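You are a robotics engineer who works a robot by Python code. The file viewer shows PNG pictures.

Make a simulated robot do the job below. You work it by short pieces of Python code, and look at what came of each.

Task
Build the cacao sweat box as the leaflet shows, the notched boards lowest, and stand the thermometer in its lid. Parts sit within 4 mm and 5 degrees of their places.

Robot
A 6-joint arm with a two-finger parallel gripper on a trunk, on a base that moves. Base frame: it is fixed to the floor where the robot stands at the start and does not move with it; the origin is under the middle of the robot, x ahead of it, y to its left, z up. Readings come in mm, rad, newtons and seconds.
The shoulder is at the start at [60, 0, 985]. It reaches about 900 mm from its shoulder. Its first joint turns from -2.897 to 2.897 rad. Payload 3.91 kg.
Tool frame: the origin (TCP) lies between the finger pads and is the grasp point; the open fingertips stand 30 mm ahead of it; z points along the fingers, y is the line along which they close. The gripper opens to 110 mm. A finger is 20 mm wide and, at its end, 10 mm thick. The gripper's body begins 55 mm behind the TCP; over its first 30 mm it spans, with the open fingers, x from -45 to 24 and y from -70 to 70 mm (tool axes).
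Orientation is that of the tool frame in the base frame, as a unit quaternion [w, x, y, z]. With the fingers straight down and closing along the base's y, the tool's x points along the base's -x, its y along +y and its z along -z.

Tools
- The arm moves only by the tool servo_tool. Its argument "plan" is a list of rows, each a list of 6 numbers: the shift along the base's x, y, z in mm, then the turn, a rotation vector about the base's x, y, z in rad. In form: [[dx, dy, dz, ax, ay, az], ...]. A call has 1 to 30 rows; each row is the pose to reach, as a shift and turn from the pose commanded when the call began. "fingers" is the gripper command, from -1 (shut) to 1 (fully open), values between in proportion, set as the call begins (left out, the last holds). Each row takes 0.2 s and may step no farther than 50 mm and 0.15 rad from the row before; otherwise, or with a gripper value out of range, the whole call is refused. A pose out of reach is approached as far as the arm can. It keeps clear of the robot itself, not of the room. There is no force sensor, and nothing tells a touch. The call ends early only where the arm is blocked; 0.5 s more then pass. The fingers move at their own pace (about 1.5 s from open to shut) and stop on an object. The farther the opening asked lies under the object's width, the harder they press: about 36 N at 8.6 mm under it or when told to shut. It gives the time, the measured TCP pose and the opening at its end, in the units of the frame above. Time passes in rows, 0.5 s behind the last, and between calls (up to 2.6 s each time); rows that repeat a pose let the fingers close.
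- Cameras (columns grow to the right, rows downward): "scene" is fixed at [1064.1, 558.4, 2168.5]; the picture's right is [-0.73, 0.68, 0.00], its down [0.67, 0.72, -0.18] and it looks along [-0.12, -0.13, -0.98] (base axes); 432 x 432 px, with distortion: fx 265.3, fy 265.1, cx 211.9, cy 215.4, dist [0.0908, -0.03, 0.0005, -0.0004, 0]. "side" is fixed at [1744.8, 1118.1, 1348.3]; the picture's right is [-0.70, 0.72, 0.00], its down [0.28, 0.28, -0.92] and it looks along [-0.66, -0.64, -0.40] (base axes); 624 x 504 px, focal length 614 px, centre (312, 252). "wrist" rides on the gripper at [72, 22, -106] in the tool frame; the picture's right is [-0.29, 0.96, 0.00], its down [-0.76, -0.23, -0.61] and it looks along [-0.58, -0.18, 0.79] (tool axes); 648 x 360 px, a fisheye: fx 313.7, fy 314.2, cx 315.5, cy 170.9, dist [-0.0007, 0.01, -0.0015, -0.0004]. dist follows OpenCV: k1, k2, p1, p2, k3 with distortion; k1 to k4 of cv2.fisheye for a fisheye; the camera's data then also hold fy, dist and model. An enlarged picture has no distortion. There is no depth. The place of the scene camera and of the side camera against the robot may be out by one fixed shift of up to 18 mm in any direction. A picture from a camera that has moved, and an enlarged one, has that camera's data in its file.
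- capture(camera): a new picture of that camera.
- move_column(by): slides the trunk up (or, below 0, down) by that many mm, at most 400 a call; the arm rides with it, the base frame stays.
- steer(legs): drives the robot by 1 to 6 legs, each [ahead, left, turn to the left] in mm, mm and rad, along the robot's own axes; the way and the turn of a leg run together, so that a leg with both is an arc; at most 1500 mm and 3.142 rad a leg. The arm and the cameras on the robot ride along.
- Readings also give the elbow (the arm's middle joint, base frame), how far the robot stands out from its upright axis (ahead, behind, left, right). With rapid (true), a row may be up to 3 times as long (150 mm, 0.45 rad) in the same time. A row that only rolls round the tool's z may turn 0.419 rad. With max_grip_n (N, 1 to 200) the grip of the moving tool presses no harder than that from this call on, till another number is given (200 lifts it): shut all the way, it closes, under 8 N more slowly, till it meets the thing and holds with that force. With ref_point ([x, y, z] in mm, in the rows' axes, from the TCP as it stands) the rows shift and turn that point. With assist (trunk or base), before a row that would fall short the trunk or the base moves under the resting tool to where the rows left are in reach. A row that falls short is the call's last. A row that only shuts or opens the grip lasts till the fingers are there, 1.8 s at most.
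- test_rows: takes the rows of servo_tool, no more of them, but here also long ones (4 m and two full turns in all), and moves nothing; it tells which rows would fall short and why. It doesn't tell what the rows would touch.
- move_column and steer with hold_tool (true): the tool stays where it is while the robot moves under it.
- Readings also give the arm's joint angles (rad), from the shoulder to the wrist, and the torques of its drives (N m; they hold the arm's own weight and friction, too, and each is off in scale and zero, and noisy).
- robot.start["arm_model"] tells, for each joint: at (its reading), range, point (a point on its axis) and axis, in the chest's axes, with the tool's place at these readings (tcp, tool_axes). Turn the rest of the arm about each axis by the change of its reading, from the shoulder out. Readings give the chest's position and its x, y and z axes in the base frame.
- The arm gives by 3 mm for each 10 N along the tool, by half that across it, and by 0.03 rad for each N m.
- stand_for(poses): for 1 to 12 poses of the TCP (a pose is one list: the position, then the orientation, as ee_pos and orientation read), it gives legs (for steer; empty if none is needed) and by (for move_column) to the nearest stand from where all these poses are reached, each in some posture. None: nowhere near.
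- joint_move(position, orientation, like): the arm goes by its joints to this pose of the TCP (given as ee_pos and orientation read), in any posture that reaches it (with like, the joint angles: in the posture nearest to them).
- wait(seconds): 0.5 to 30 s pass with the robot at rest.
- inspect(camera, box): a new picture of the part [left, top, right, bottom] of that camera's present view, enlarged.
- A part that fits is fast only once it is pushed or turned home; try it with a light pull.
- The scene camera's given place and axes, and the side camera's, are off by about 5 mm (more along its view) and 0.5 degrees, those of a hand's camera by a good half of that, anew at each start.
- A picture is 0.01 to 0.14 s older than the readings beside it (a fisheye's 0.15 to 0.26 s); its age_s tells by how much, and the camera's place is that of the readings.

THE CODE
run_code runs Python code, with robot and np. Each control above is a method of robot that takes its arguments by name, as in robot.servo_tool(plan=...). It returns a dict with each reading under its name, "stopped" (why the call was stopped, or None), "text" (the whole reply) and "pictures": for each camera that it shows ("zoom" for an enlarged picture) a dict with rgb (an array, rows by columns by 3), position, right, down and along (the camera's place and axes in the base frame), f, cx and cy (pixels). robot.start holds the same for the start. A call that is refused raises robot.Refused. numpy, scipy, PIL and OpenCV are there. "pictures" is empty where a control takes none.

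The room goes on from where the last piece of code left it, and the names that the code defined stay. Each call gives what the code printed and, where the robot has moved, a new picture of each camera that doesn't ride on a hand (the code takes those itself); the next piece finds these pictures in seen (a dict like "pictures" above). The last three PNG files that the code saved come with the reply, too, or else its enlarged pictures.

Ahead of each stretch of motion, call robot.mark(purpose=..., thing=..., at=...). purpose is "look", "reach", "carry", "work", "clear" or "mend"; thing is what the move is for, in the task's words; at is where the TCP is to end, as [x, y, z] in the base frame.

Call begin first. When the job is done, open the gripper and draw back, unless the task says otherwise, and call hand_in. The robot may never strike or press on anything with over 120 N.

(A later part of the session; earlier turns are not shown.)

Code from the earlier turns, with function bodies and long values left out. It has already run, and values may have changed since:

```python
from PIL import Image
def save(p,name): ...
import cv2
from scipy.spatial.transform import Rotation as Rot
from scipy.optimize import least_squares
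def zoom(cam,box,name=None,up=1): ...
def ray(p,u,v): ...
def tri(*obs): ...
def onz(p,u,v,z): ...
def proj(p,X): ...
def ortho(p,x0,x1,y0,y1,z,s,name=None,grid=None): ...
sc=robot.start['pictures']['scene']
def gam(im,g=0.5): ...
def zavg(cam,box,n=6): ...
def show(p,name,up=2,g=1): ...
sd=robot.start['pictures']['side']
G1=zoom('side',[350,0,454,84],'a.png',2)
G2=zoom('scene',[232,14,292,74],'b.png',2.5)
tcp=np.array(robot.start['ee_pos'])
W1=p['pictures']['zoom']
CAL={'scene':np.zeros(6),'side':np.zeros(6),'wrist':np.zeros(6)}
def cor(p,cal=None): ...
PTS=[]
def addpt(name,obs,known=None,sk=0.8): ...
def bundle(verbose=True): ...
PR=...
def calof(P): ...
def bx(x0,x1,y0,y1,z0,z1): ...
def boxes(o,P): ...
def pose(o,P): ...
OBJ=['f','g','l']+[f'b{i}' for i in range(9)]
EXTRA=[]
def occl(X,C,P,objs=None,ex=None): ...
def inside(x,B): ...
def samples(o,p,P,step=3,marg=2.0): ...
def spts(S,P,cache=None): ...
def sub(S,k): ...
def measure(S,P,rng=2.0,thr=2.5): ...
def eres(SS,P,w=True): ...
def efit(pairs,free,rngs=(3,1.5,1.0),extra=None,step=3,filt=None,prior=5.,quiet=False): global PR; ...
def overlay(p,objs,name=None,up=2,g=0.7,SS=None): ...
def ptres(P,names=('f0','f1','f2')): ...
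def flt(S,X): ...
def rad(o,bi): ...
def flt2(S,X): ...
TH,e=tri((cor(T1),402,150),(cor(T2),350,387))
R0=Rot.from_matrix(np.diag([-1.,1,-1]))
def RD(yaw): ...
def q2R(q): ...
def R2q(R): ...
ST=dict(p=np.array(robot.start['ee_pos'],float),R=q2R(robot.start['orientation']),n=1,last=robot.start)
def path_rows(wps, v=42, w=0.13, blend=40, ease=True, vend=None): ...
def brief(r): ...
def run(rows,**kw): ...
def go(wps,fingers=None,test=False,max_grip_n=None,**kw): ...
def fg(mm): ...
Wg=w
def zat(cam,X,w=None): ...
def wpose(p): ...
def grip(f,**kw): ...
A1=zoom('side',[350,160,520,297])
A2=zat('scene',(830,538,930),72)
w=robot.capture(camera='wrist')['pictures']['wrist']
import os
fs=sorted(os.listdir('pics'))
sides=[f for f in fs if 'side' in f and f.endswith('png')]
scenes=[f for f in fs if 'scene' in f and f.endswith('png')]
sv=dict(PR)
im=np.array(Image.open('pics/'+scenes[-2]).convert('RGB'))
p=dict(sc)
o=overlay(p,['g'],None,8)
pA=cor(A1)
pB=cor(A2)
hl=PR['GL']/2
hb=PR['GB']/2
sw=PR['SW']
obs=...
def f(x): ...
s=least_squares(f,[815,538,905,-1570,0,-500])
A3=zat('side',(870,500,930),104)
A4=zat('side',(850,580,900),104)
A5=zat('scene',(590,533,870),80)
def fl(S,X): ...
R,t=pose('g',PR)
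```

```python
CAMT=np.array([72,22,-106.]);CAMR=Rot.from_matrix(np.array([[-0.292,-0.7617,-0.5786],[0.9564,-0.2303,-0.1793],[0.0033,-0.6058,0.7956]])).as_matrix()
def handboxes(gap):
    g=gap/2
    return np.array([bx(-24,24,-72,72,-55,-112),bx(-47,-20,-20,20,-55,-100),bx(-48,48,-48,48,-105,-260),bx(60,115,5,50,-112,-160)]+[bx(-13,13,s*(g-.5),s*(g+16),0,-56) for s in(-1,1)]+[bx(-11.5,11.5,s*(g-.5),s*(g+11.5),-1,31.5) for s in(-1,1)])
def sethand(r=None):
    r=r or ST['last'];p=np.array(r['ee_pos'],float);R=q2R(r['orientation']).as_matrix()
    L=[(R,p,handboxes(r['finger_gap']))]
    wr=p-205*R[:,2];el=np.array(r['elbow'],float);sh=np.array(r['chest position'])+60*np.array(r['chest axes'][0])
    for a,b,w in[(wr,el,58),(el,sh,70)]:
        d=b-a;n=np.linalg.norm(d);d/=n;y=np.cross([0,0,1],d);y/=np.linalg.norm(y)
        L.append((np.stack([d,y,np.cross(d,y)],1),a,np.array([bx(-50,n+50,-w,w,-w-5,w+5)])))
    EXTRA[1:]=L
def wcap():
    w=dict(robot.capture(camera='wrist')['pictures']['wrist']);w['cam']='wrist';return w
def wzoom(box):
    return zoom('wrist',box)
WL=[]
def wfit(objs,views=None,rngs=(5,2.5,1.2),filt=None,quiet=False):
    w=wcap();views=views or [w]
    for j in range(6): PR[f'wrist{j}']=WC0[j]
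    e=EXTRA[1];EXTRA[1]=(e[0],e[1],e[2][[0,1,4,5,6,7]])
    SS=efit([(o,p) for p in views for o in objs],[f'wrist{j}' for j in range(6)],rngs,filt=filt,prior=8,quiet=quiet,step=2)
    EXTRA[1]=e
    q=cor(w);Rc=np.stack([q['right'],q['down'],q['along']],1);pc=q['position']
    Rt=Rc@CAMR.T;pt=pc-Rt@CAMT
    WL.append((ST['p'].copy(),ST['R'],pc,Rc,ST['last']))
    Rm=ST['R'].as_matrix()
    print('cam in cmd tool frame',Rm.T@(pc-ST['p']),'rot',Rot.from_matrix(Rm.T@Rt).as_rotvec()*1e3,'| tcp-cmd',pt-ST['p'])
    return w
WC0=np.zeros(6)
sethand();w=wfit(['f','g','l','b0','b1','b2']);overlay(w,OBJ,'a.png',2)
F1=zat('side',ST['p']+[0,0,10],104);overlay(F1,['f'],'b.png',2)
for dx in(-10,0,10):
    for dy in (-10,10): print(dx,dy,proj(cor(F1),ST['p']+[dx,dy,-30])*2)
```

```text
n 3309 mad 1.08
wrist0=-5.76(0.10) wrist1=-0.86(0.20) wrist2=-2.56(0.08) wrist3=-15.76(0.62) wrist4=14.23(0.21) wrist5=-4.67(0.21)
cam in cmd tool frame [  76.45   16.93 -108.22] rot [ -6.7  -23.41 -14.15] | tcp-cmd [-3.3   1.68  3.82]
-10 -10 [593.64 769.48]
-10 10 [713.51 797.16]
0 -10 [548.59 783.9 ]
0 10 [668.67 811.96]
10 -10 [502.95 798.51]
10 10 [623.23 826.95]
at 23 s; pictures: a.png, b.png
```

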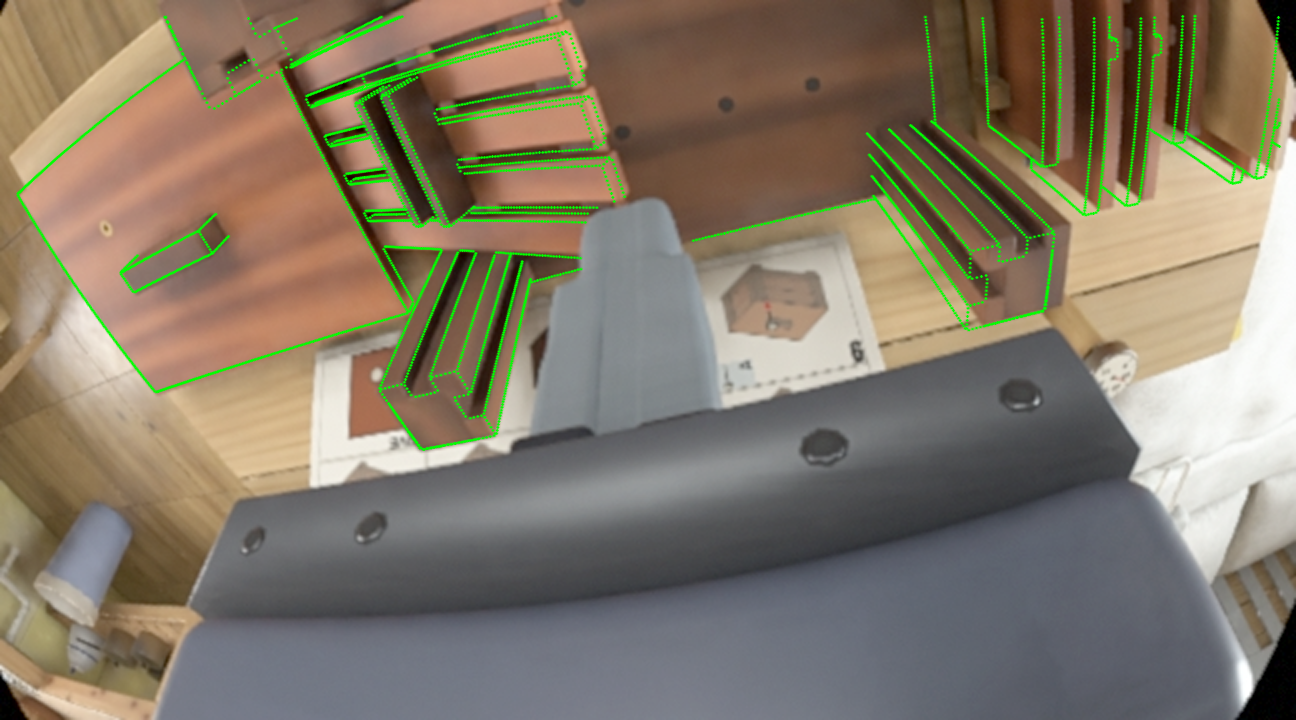

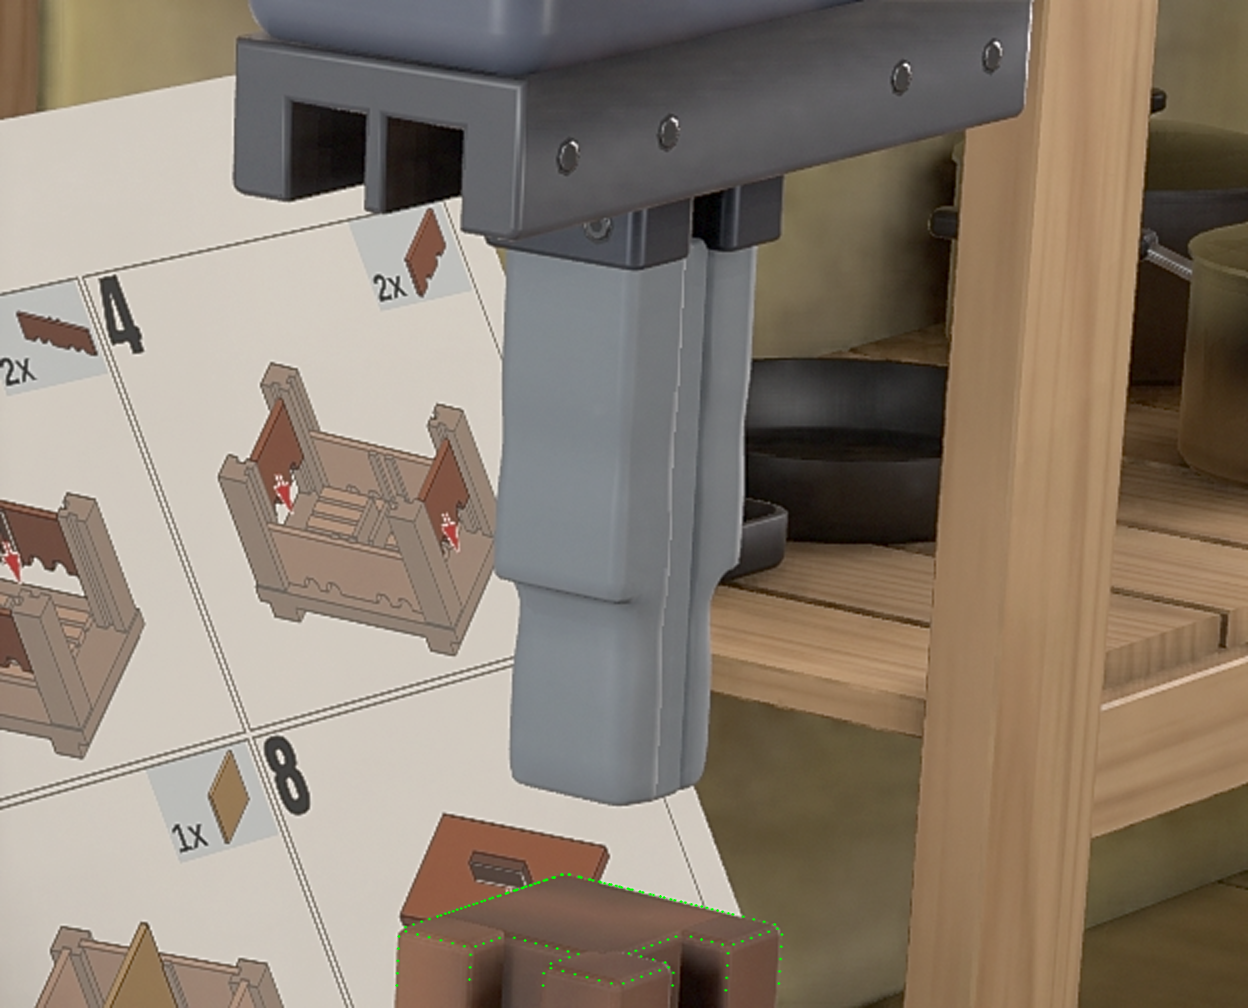

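```python
Rf,tf=pose('f',PR);Rl,tl=pose('l',PR)
hs=[tri(*[(cor(p),*uv) for p,uv in Q['obs']])[0] for Q in PTS[:4]];print([(h-tf)@Rf for h in hs])
pts=[(Rf@[80,-40,0]+tf,(812,84)),(Rf@[30,-40,0]+tf,(726,104)),(Rf@[-30,-40,0]+tf,(622,132)),(Rl@[-68,44,0]+tl,(106,228)),(Rl@[-156,-116,0]+tl,(157,393)),(Rl@[-156,116,0]+tl,(22,195)),(np.array([1209.9+6,523.5-120,921.7]),(1113,205)),(Rf@[156,-73,139.5]+tf,(1071,224)),(Rf@[-156,-73,139.5]+tf,(377,391)),(TH,(1115,372))]
def f(x):
    c=dict(CAL);c['wrist']=x;q=cor(w,c)
    return np.concatenate([proj(q,X)-np.array(uv)/2 for X,uv in pts])
s=least_squares(f,np.zeros(6),loss='soft_l1');print(s.x,s.fun.reshape(-1,2))
WC0=s.x;WL.clear()
w=wfit(['f','g','l','b0','b1','b2'],rngs=(2.5,1.2));overlay(w,OBJ,'a.png',2);
```

```text
[array([ 79.35, -39.8 ,   0.49]), array([ 29.53, -40.12,  -0.05]), array([-29.78,  39.56,   0.55]), array([-79.43,  39.51,   0.46])]
[ -2.55   1.57   5.24 -11.89  -3.02  -0.28] [[ 0.42 -0.45]
 [ 0.21 -0.43]
 [ 0.16 -0.51]
 [ 0.89  0.22]
 [ 1.09  0.56]
 [-1.11  0.5 ]
 [-0.43  0.34]
 [ 0.31 -0.18]
 [-0.49 -0.4 ]
 [-2.05  1.72]]
n 3727 mad 0.39
wrist0=-3.01(0.07) wrist1=3.92(0.11) wrist2=7.00(0.05) wrist3=-1.90(0.33) wrist4=-1.90(0.15) wrist5=-2.06(0.13)
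cam in cmd tool frame [  66.45   16.78 -103.55] rot [ 0.01 -6.89 -2.27] | tcp-cmd [-5.08 -6.31 -1.94]
at 23 s; pictures: a.png
```

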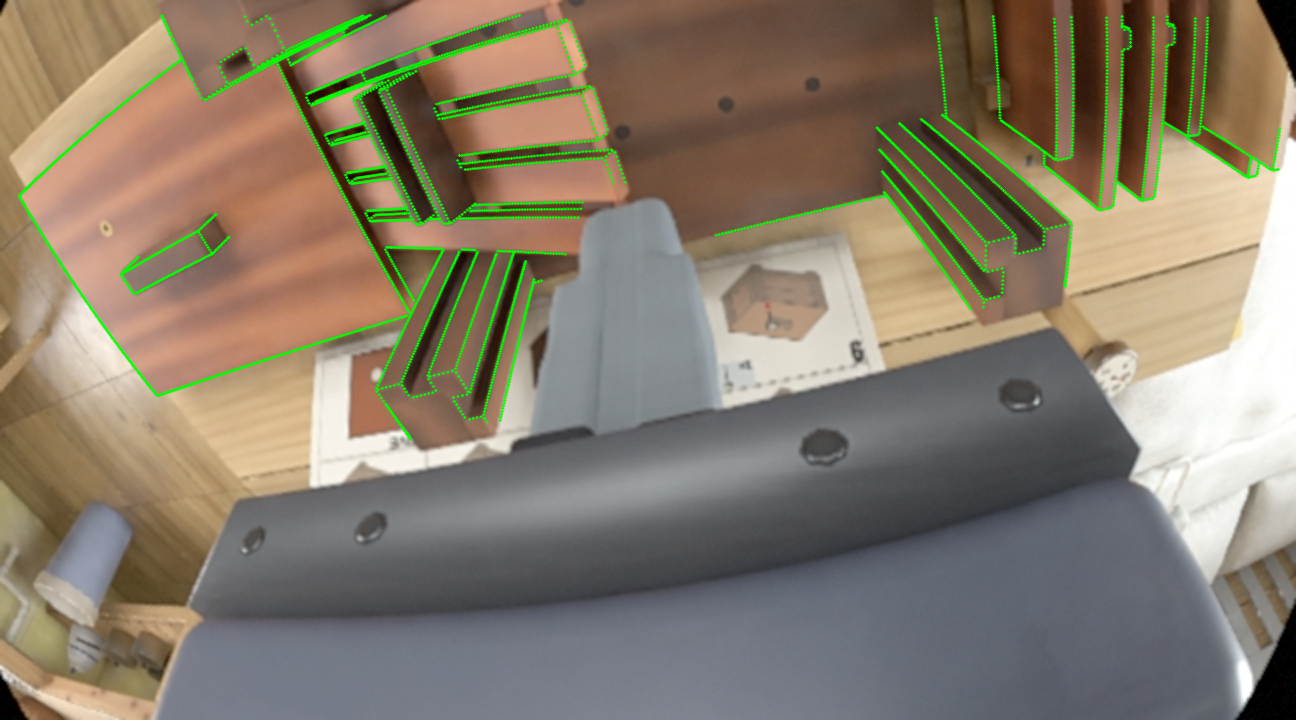

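```python
HE=dict(p=CAMT.copy(),R=CAMR.copy())
def toolcam(p):
    q=dict(p);q['position']=HE['p'];q['right'],q['down'],q['along']=HE['R'].T;return q
def fover(p,gap,up=2,crop=None):
    im=cv2.resize(np.asarray(p['rgb']),None,fx=up,fy=up,interpolation=cv2.INTER_CUBIC);q=toolcam(p)
    for s in(-1,1):
        y=s*gap/2
        for a,b in[((10,y,30),(10,y,-30)),((10,y,30),(-10,y,30)),((10,y,30),(10,y+s*10,30)),((-10,y,30),(-10,y,-30)),((10,y+s*10,30),(10,y+s*10,0))]:
            for u,v in proj(q,np.linspace(a,b,20))*up: cv2.circle(im,(int((u-.5)*8),int((v-.5)*8)),8,(0,255,0),-1,cv2.LINE_AA,3)
    return im
Z0=wzoom([255,85,375,205])
Image.fromarray(fover(Z0,0,1.5)).save('a.png')
Image.fromarray(fover(W1,110.1,1.5)).save('b.png')
Image.fromarray(fover(Wg,55.8,4)[300:1000,700:1900]).save('c.png')
```

```text
at 23 s; pictures: a.png, b.png, c.png
```

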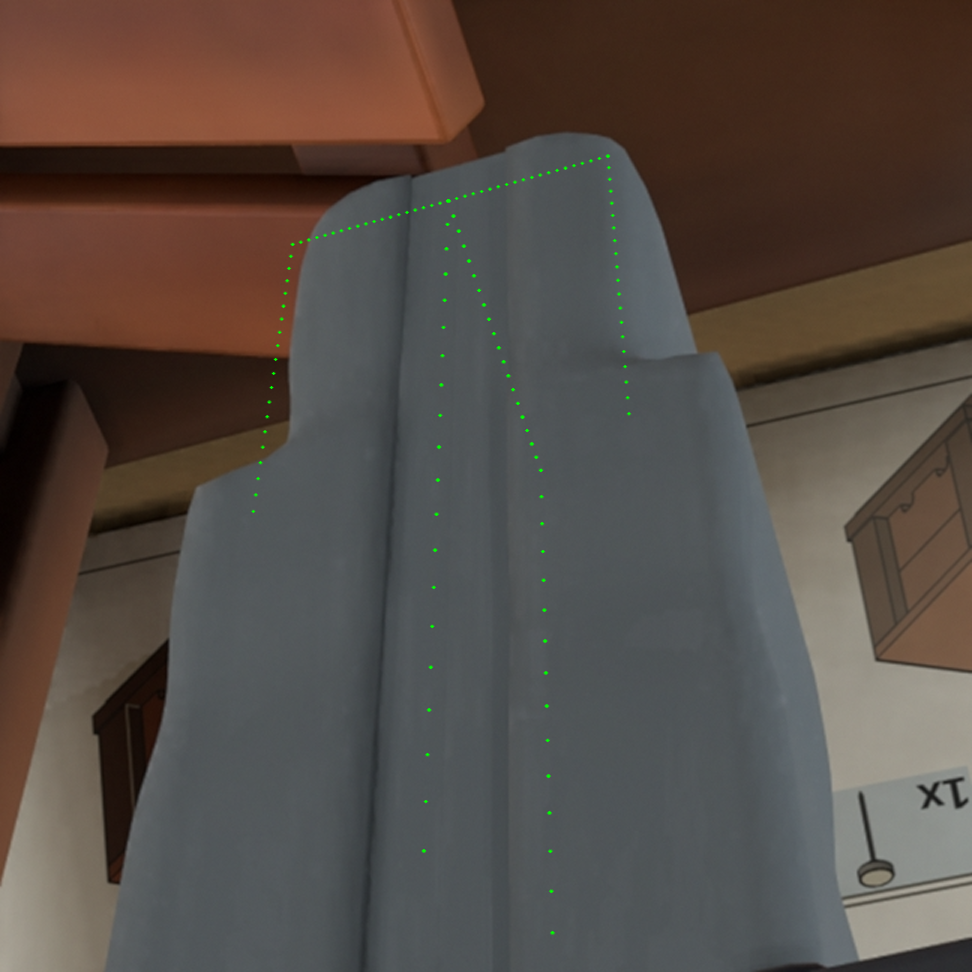

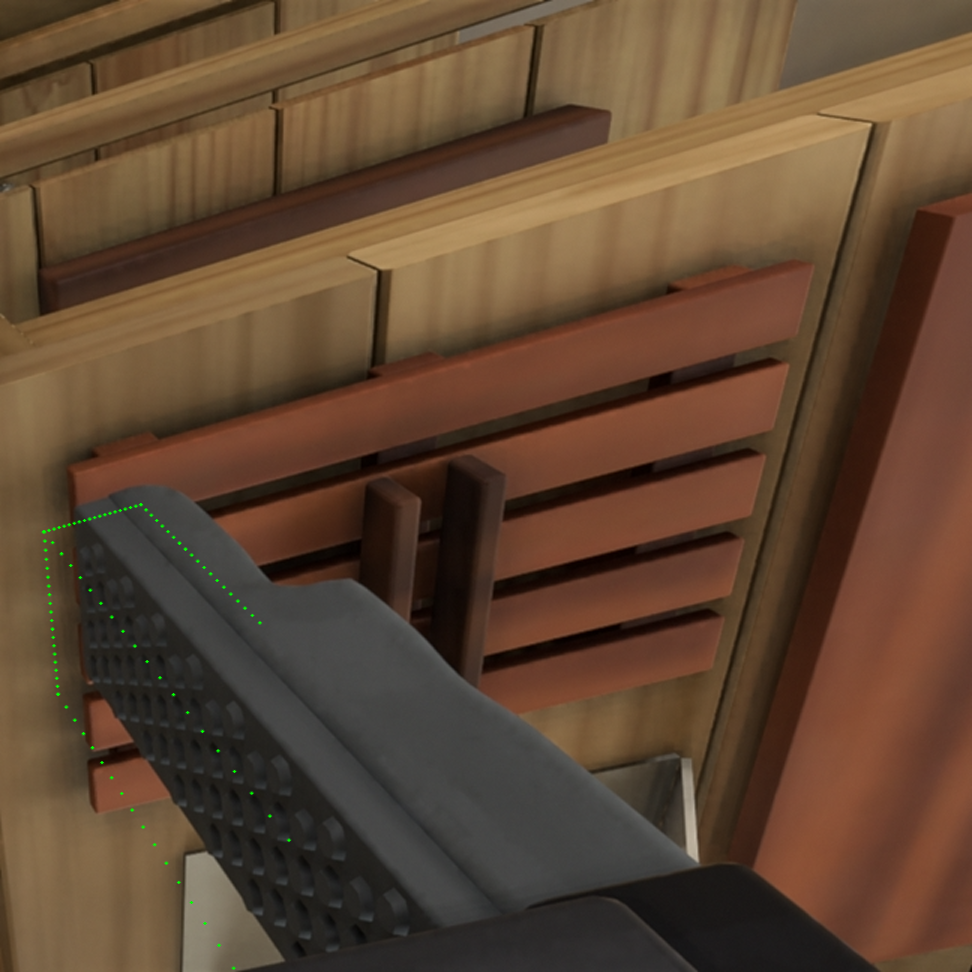

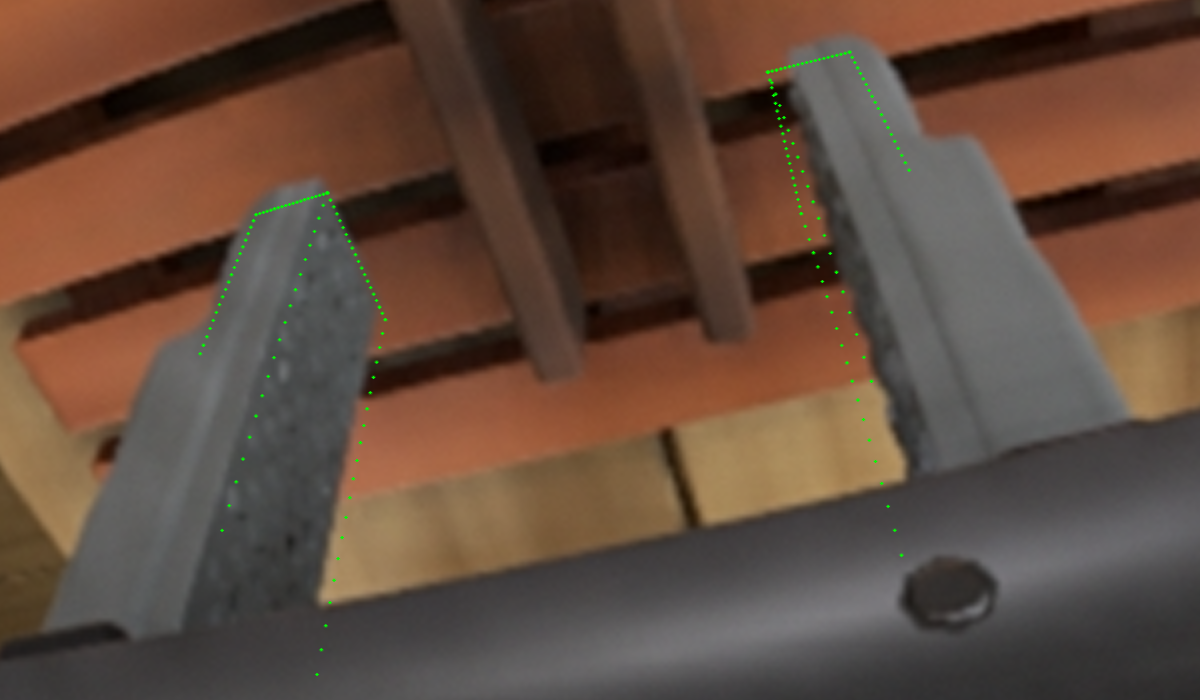

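```python
fo=[(Z0,(459/1.5,165/1.5),(10,0,30),1),(W1,(74/1.5,508/1.5),(10,55.05,30),1),(Wg,(1022/4,480/4),(10,-27.9,30),1),(Wg,(1490/4,352/4),(10,27.9,30),1),(Wg,(208,136),(10,-55.05,30),.5)]
ln=[(Z0,(437/1.5,950/1.5),0),(Z0,(450/1.5,500/1.5),0),(W1,(442/1.5,925/1.5),55.05),(Wg,((700+183)/4,930/4),-27.9),(Wg,((700+925)/4,770/4),27.9)]
def f(x):
    HE['p']=CAMT+x[:3];HE['R']=Rot.from_rotvec(x[3:6]*1e-3).as_matrix()@CAMR;r=[]
    for p,uv,X,wt in fo:
        o,d=ray(toolcam(p),*uv) if 'model' not in p else (None,None)
        q=toolcam(p);X=np.array(X)+[x[6],np.sign(X[1])*x[7],0];r+=list((proj(q,X)-uv)*160/q['f']/0.3*wt)
    for p,uv,y in ln:
        q=toolcam(p);c=proj(q,np.linspace((10+x[6],y+np.sign(y)*x[7],30),(10+x[6],y+np.sign(y)*x[7],-50),2000));j=np.linalg.norm(c-uv,axis=1).argmin();j=min(j,1998);t=c[j+1]-c[j];t/=np.linalg.norm(t)
        r.append(((c[j]-uv)@[-t[1],t[0]])*120/q['f']/0.3)
    return np.r_[r,x[:3]/2.5,x[3:6]/4,x[6]/.3,x[7]/.3]
s=least_squares(f,np.zeros(8),diff_step=None,x_scale=1);print(s.x,f(s.x));print(HE['p'])
CAMT0=CAMT.copy();CAMR0=CAMR.copy();CAMT=HE['p'].copy();CAMR=HE['R'].copy()
_,_,pc,Rc,_=WL[-1];Rt=Rc@CAMR.T;print(pc-Rt@CAMT-ST['p'],Rot.from_matrix(Rt@ST['R'].as_matrix().T).as_rotvec()*1e3, pc-ST['R'].apply(CAMT)-ST['p'])
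print('camera body corner',[(tri((cor(G1),*a),(cor(G2),*b))[0]-tcp)*[-1,1,-1] for a,b in[((836,103),(862,127)),((757,42),(795,76))]])
```

```text
[-3.42 -1.49  4.43  3.24 -1.89  1.24  0.05  0.15] [ 0.37  0.72  0.34 -0.49  0.97  0.02 -2.38  0.71  0.16 -0.76  0.59  0.15  0.89  0.56 -2.57 -1.37 -0.6   1.77  0.81 -0.47  0.31  0.16  0.48]
[  68.58   20.51 -101.57]
[-3.15 -2.71  2.27] [-4.98 -3.22  3.54] [-3.72 -2.13  1.99]
camera body corner [array([  74.74,   36.62, -104.28]), array([  60.95,   24.96, -117.24])]
at 23 s; pictures: none, as the robot has not moved
```

```python
OFF=np.array([-3.5,-2.4,1.4]);ST['p']=ST['p']+OFF
def sethand(r=None):
    r=r or ST['last'];p=ST['p'].copy();R=ST['R'].as_matrix()
    L=[(R,p,handboxes(r['finger_gap']))]
    wr=p-205*R[:,2];el=np.array(r['elbow'],float)+OFF;sh=np.array(r['chest position'])+60*np.array(r['chest axes'][0])+OFF
    for a,b,w in[(wr,el,58),(el,sh,70)]:
        d=b-a;n=np.linalg.norm(d);d/=n;y=np.cross([0,0,1],d);y/=np.linalg.norm(y)
        L.append((np.stack([d,y,np.cross(d,y)],1),a,np.array([bx(-50,n+50,-w,w,-w-5,w+5)])))
    EXTRA[1:]=L
def handboxes(gap):
    g=gap/2
    return np.array([bx(-24,24,-66,66,-55,-112),bx(-47,-20,-20,20,-55,-100),bx(-48,48,-48,48,-105,-260),bx(55,100,5,45,-102,-145)]+[bx(-13,13,s*(g-.5),s*(g+16),0,-56) for s in(-1,1)]+[bx(-11.5,11.5,s*(g-.5),s*(g+11.5),-1,31.5) for s in(-1,1)])
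def wpic(p):
    q=dict(p);q['position']=ST['p']+ST['R'].apply(CAMT);q['right'],q['down'],q['along']=(ST['R'].as_matrix()@CAMR).T;q['cam']='wrist';return q
def wcap(): return wpic(robot.capture(camera='wrist')['pictures']['wrist'])
def wzoom(box): return wpic(zoom('wrist',box))
WC0=np.zeros(6)
def wfit(objs,views=None,rngs=(3,2,1.2),filt=None,quiet=True):
    sethand();w=wcap();views=views or [w]
    for j in range(6): PR[f'wrist{j}']=WC0[j]
    e=EXTRA[1];EXTRA[1]=(e[0],e[1],e[2][[0,1,4,5,6,7]])
    ex=lambda P:np.array([P[f'wrist{j}']/(2 if j<3 else 4) for j in range(6)])
    SS=efit([(o,p) for p in views for o in objs],[f'wrist{j}' for j in range(6)],rngs,extra=ex,filt=filt,prior=8,quiet=quiet,step=2)
    EXTRA[1]=e
    q=cor(w);Rc=np.stack([q['right'],q['down'],q['along']],1);pc=q['position']
    Rt=Rc@CAMR.T;pt=pc-Rt@CAMT
    WL.append((ST['p'].copy(),ST['R'],pc,Rc,ST['last']))
    print('wrist fit mad %.2f'%np.median(abs(eres(SS,PR,False))),'tcp-cmd',pt-ST['p'],'rot',Rot.from_matrix(Rt@ST['R'].as_matrix().T).as_rotvec()*1e3)
    return w,pt,Rt
Rg,tg=pose('g',PR);n=Rg[:,2];RG=Rot.from_matrix(Rg)*R0
robot.mark(purpose='mend',thing='slatted grate',at=[float(x) for x in tg+31*n])
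wp=[(tg+n*125,RG),(tg+n*66,RG)]
rows=go(wp,test=True,blend=35);print(rows+np.r_[ST['p'],0,0,0])
r=go(wp,fingers=fg(56),blend=35,v=36,w=0.11)
w,pt,Rt=wfit(['f','g','l']);overlay(w,OBJ,'a.png',2)
Hd=zat('side',ST['p']+[0,0,20],140);overlay(Hd,['g','f'],'c.png',2);
```

```text
8 every row is in reach
[[ 932.34  535.63 1105.32   -0.     -0.04    0.  ]
 [ 904.43  535.69 1089.95   -0.     -0.13    0.  ]
 [ 868.14  535.77 1069.98   -0.     -0.24    0.  ]
 [ 831.86  535.86 1050.     -0.     -0.36    0.  ]
 [ 795.64  535.94 1029.9    -0.     -0.47    0.  ]
 [ 779.53  536.02  998.16   -0.     -0.55    0.  ]
 [ 792.14  536.05  975.62   -0.     -0.56    0.  ]
 [ 798.92  536.07  964.6    -0.     -0.56    0.  ]]
t 25.8 stop None pos [803.9, 537.4, 963.3] d [ 4.98  1.33 -1.3 ] drot(mrad) [-1.18 -1.16  0.41] gap 56.1
 q [0.705, 1.009, 0.0, 1.169, 0.419, 1.361, -0.881] tau [0.51, -20.47, -0.17, -4.43, 0.19, 0.72, 0.11] chest [1053.7, 1016.6, 1134.2]
wrist fit mad 0.22 tcp-cmd [ 0.93 -0.81  1.18] rot [-5.18 -1.52  2.  ]
at 26 s; pictures: scene, side, a.png, c.png
```

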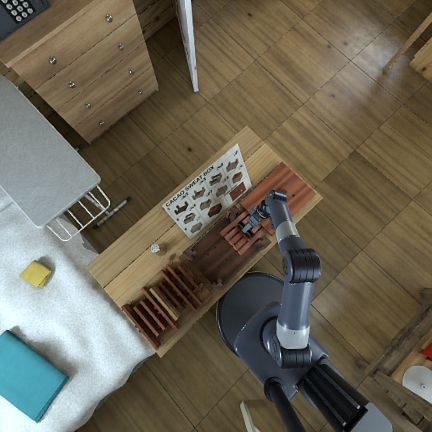

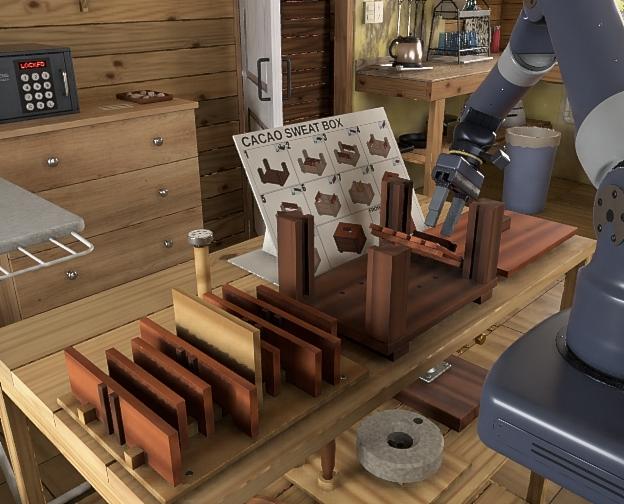

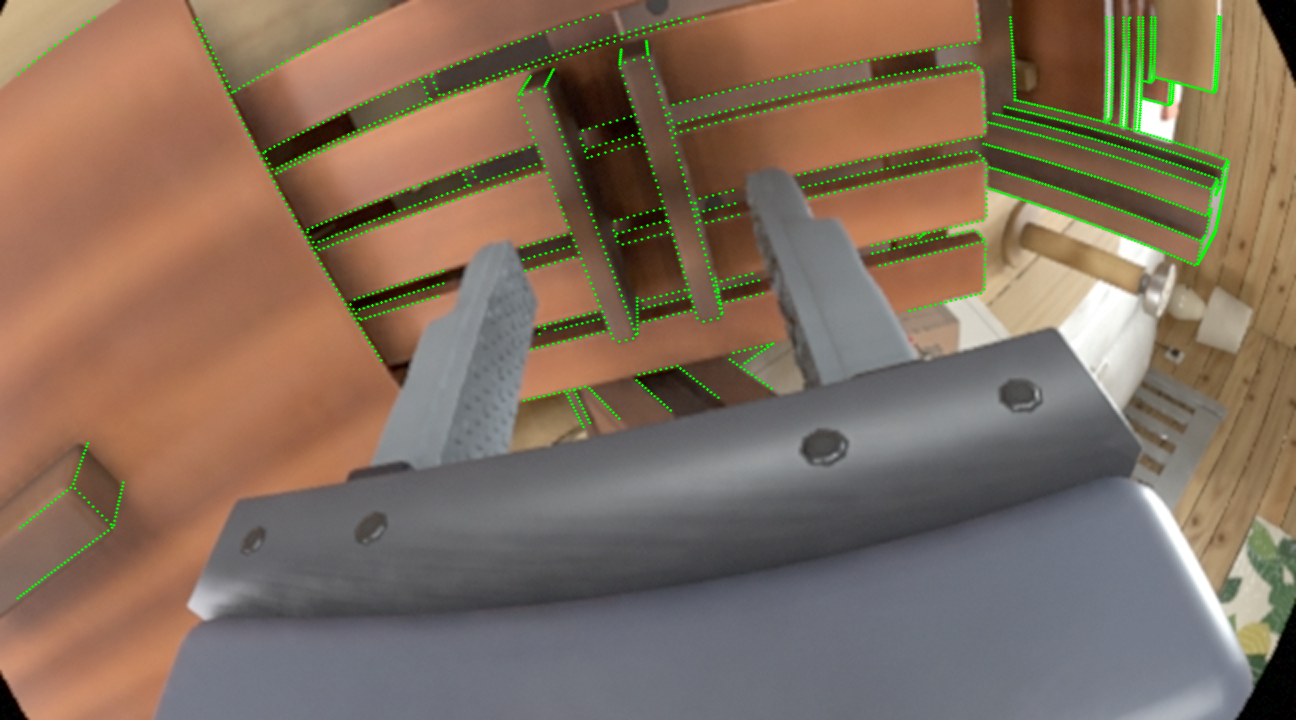

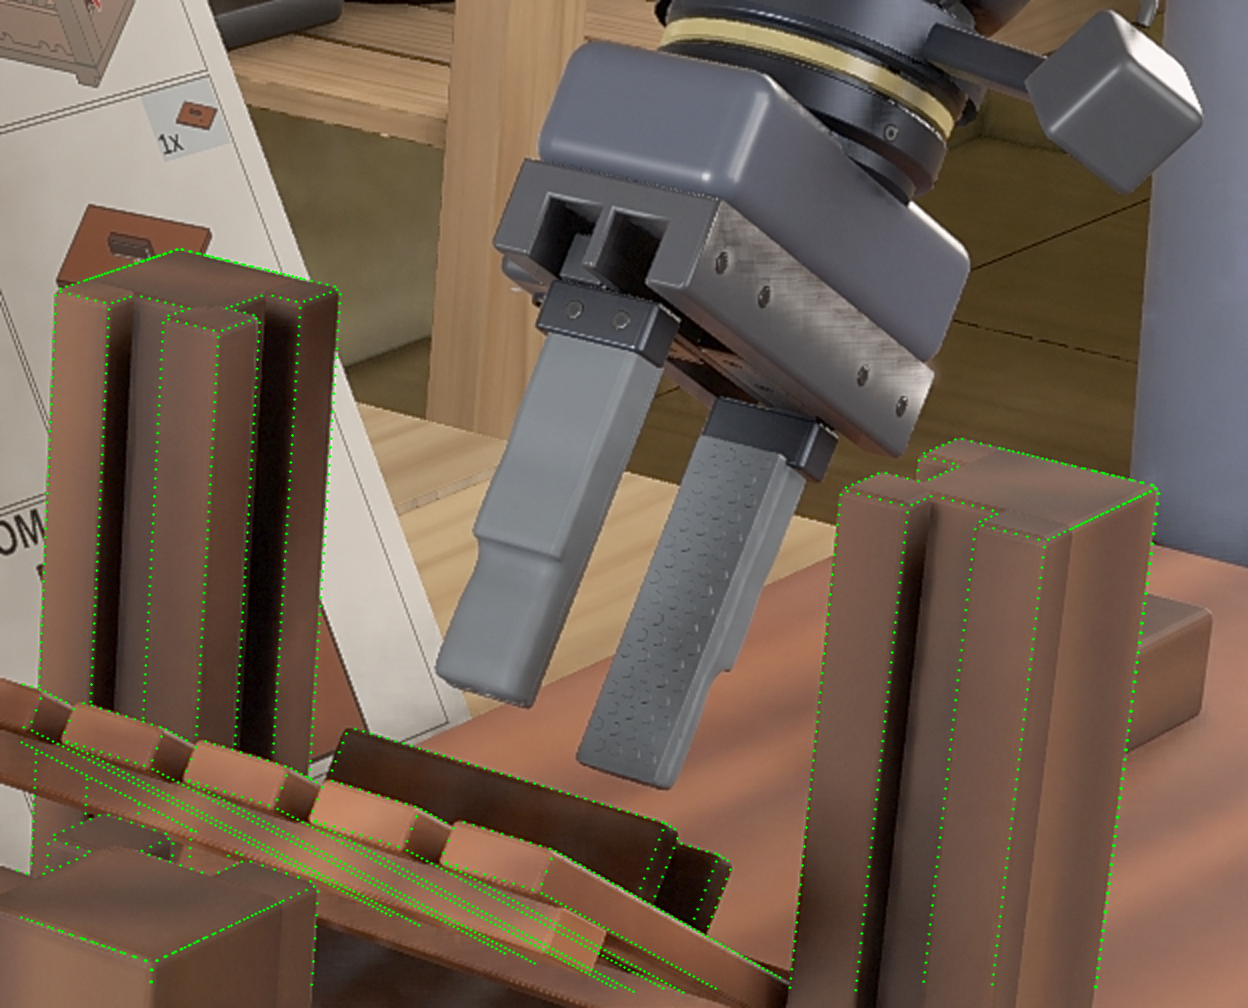

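```python
ST['p']=ST['p']+[0.7,-0.6,0.8];OFF+=[0.7,-0.6,0.8];ST['R']=Rot.from_rotvec([-.004,-.002,.0025])*ST['R']
r=go([(tg+n*31.5,RG)],v=18)
r=grip(-1)
w,pt,Rt=wfit(['f','l']);overlay(w,OBJ,'a.png',2)
Hd=zat('side',ST['p']+[0,0,0],140);overlay(Hd,['g','f'],'c.png',2);
```

```text
t 27.2 stop None pos [820.0, 538.1, 933.5] d [ 3.    1.99 -1.71] drot(mrad) [-0.62 -0.18 -6.78] gap 56.0
 q [0.682, 1.042, 0.0, 1.218, 0.438, 1.279, -0.894] tau [-0.35, -18.9, -0.19, -3.42, 0.13, 0.47, 0.18] chest [1053.7, 1016.7, 1134.2]
t 28.0 stop None pos [820.0, 538.2, 933.6] d [ 3.    2.09 -1.61] drot(mrad) [ 4.44  0.21 -3.87] gap 33.5
 q [0.682, 1.042, 0.0, 1.218, 0.436, 1.279, -0.892] tau [-0.59, -19.25, -0.06, -3.11, 0.24, 0.51, 0.11] chest [1053.6, 1016.7, 1134.2]
wrist fit mad 0.21 tcp-cmd [-0.7   0.19 -0.54] rot [-6.56 -6.98 -3.39]
at 28 s; pictures: scene, side, a.png, c.png
```

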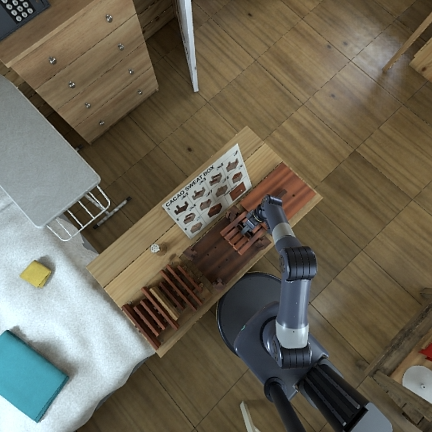

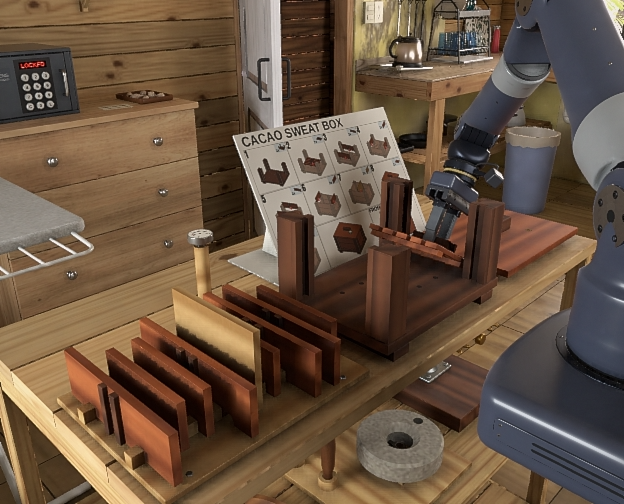

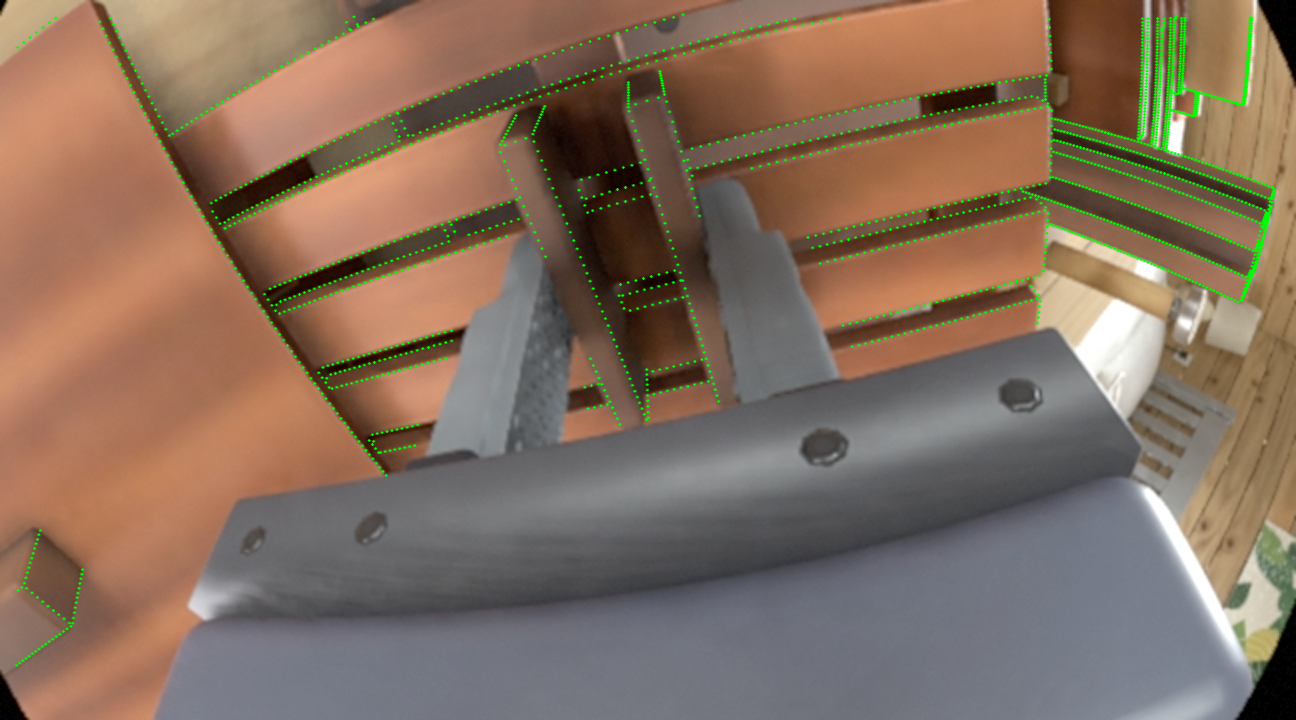

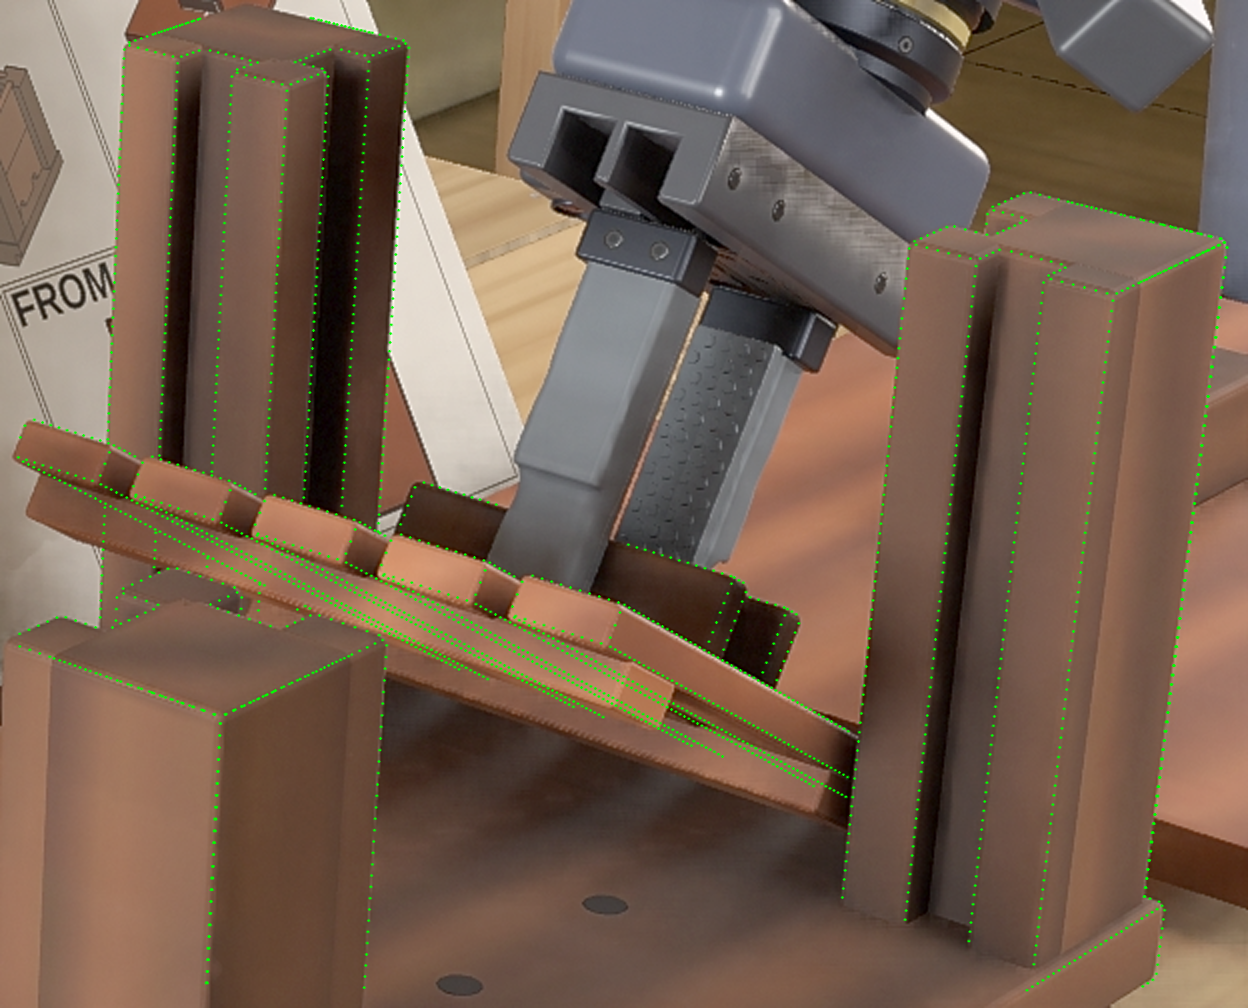

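```python
HELD={}
def setpose(o,R,t):
    z=R[:,2];ax=np.cross([0,0,1],z);a=np.arcsin(np.clip(np.linalg.norm(ax),0,1));rv=ax/max(np.linalg.norm(ax),1e-12)*a
    Ry=Rot.from_rotvec(rv).as_matrix().T@R
    PR.update({o+'x':t[0],o+'y':t[1],o+'z':t[2],o+'rx':rv[0]*1e3,o+'ry':rv[1]*1e3,o+'yaw':np.arctan2(Ry[1,0],Ry[0,0])*1e3})
def attach(o):
    R,t=pose(o,PR);Rm=ST['R'].as_matrix();HELD.update(o=o,R=Rm.T@R,t=Rm.T@(t-ST['p']))
def heldpose(p=None,R=None):
    p=ST['p'] if p is None else p;Rm=(ST['R'] if R is None else R).as_matrix();return Rm@HELD['R'],p+Rm@HELD['t']
def upd(): setpose(HELD['o'],*heldpose());sethand()
def toolfor(R,t):
    Rm=R@HELD['R'].T;return np.array(t,float)-Rm@HELD['t'],Rot.from_matrix(Rm)
def Rz(a): return Rot.from_rotvec([0,0,a]).as_matrix()
def Ry(a): return Rot.from_rotvec([0,a,0]).as_matrix()
attach('g');Rf,tf=pose('f',PR);RGf=Rf@Rz(-np.pi/2)
s_=Rg[:,1]
wp=[toolfor(Ry(-.5516)@RGf,tg+s_*13+[0,2,0]),toolfor(Ry(-.42)@RGf,[875,tf[1],950]),toolfor(Ry(-.05)@RGf,[940,tf[1]+.1,935]),toolfor(RGf,tf+[0,0,18+14])]
rows=path_rows(wp,v=20,w=0.07,blend=[4,20,12])
for rw in rows:
    R,t=heldpose(ST['p']+rw[:3],Rot.from_rotvec(rw[3:])*ST['R']);p=ST['p']+rw[:3];Rt=(Rot.from_rotvec(rw[3:])*ST['R'])
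    print(t,'low end top',(R@[0,-110,0]+t)[[0,2]],'bot',(R@[0,-110,-8.4]+t)[[0,2]],'batten',(R@[0,-97,-18]+t)[[0,2]],(R@[0,-73,-18]+t)[[0,2]],'cam',p+Rt.apply([75,20,-102]))
```

```text
[839.78 537.28 912.24] low end top [746.09 854.6 ] bot [750.49 847.45] batten [766.59 846.08] [787.03 858.66] cam [ 786.79  612.23 1036.43]
[850.22 538.15 921.6 ] low end top [755.16 866.25] bot [759.39 858.99] batten [775.45 857.23] [796.19 869.31] cam [ 800.28  613.17 1047.  ]
[862.   538.15 935.03] low end top [764.24 884.59] bot [768.1  877.12] batten [784.05 874.55] [805.38 885.56] cam [ 818.5   613.17 1062.81]
[875.16 538.15 945.69] low end top [774.5  901.32] bot [777.89 893.64] batten [793.66 890.09] [815.62 899.78] cam [ 839.56  613.17 1075.9 ]
[887.85 538.17 946.73] low end top [784.42 909.28] bot [787.28 901.38] batten [802.77 896.78] [825.34 904.95] cam [ 861.16  613.19 1079.05]
[899.8  538.19 943.82] low end top [794.07 913.46] bot [796.38 905.39] batten [811.53 899.75] [834.6  906.37] cam [ 882.14  613.2  1077.64]
[911.7  538.2  941.04] low end top [804.16 917.92] bot [805.93 909.71] batten [820.65 903.06] [844.12 908.1 ] cam [ 903.16  613.22 1075.75]
[923.58 538.22 938.41] low end top [814.72 922.63] bot [815.93 914.32] batten [830.17 906.68] [853.92 910.13] cam [ 924.19  613.24 1073.39]
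[935.58 538.24 935.55] low end top [825.9  927.18] bot [826.54 918.81] batten [840.23 910.22] [864.16 912.05] cam [ 945.34  613.26 1070.17]
[947.49 538.21 924.16] low end top [837.54 921.01] bot [837.78 912.62] batten [851.05 903.39] [875.04 904.08] cam [ 963.63  613.22 1058.18]
[954.19 538.17 914.49] low end top [844.2  913.44] bot [844.28 905.04] batten [857.37 895.56] [881.37 895.79] cam [ 972.88  613.18 1048.17]
[957.54 538.15 909.65] low end top [847.54 909.65] bot [847.54 901.25] batten [860.54 891.65] [884.54 891.65] cam [ 977.48  613.17 1043.15]
at 28 s; pictures: none, as the robot has not moved
```

```python
wp=[toolfor(Ry(-.5516)@RGf,tg+s_*14+[0,2,0]),toolfor(Ry(-.50)@RGf,[853,tf[1],958]),toolfor(Ry(-.03)@RGf,[945,tf[1],940]),toolfor(RGf,tf+[0,0,18+14])]
kw=dict(v=20,w=0.07,blend=[4,18,14])
rows=path_rows(wp,**kw)
for rw in rows:
    R,t=heldpose(ST['p']+rw[:3],Rot.from_rotvec(rw[3:])*ST['R'])
    print(t,'low end top',(R@[0,-110,0]+t)[[0,2]],'bot',(R@[0,-110,-8.4]+t)[[0,2]],'batten',(R@[0,-97,-18]+t)[[0,2]],(R@[0,-73,-18]+t)[[0,2]])
robot.mark(purpose='carry',thing='slatted grate',at=[957.5,538.,927.])
r=go(wp,**kw);upd()
B1=zat('side',tf+[0,0,40],190);overlay(B1,['g','f'],'a.png',2)
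B2=zat('scene',tf+[0,0,30],80);overlay(B2,['g','f'],'b.png',2.4)
w=wcap();
for j in range(6): PR[f'wrist{j}']=0
overlay(w,['g','f'],'c.png',2);
```

```text
[839.82 537.21 912.27] low end top [746.13 854.62] bot [750.53 847.47] batten [766.63 846.11] [787.07 858.68]
[846.94 538.15 924.13] low end top [752.67 867.45] bot [756.99 860.25] batten [773.08 858.72] [793.65 871.09]
[850.36 538.15 942.8 ] low end top [754.8  888.32] bot [758.96 881.02] batten [775.01 879.12] [795.86 891.  ]
[860.15 538.15 955.36] low end top [761.79 906.11] bot [765.55 898.6 ] batten [781.48 895.83] [802.94 906.58]
[873.53 538.15 953.45] low end top [772.04 911.02] bot [775.29 903.27] batten [790.98 899.42] [813.12 908.68]
[886.91 538.15 950.64] low end top [782.77 915.21] bot [785.48 907.26] batten [800.88 902.36] [823.6  910.09]
[900.25 538.15 947.96] low end top [793.94 919.71] bot [796.1  911.59] batten [811.13 905.65] [834.32 911.82]
[913.55 538.15 945.43] low end top [805.56 924.48] bot [807.16 916.23] batten [821.75 909.29] [845.31 913.86]
[926.81 538.15 943.04] low end top [817.65 929.49] bot [818.69 921.15] batten [832.77 913.23] [856.59 916.19]
[940.27 538.15 939.9 ] low end top [830.44 933.81] bot [830.9  925.43] batten [844.42 916.56] [868.38 917.89]
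[950.65 538.15 926.33] low end top [840.66 924.52] bot [840.8  916.12] batten [853.96 906.74] [877.95 907.13]
[955.24 538.15 915.21] low end top [845.24 914.61] bot [845.29 906.21] batten [858.34 896.68] [882.34 896.81]
[957.54 538.15 909.65] low end top [847.54 909.65] bot [847.54 901.25] batten [860.54 891.65] [884.54 891.65]
t 31.0 stop None pos [961.1, 541.4, 938.1] d [ 3.56  3.25 -3.05] drot(mrad) [ 0.   -2.83 -6.43] gap 33.4
 q [0.22, 0.764, 0.0, 1.672, 0.005, 0.703, -0.22] tau [0.0, -16.87, -0.09, -3.42, 0.05, 0.07, 0.05] chest [1054.3, 1017.4, 1136.2]
at 31 s; pictures: scene, side, a.png, b.png, c.png
```

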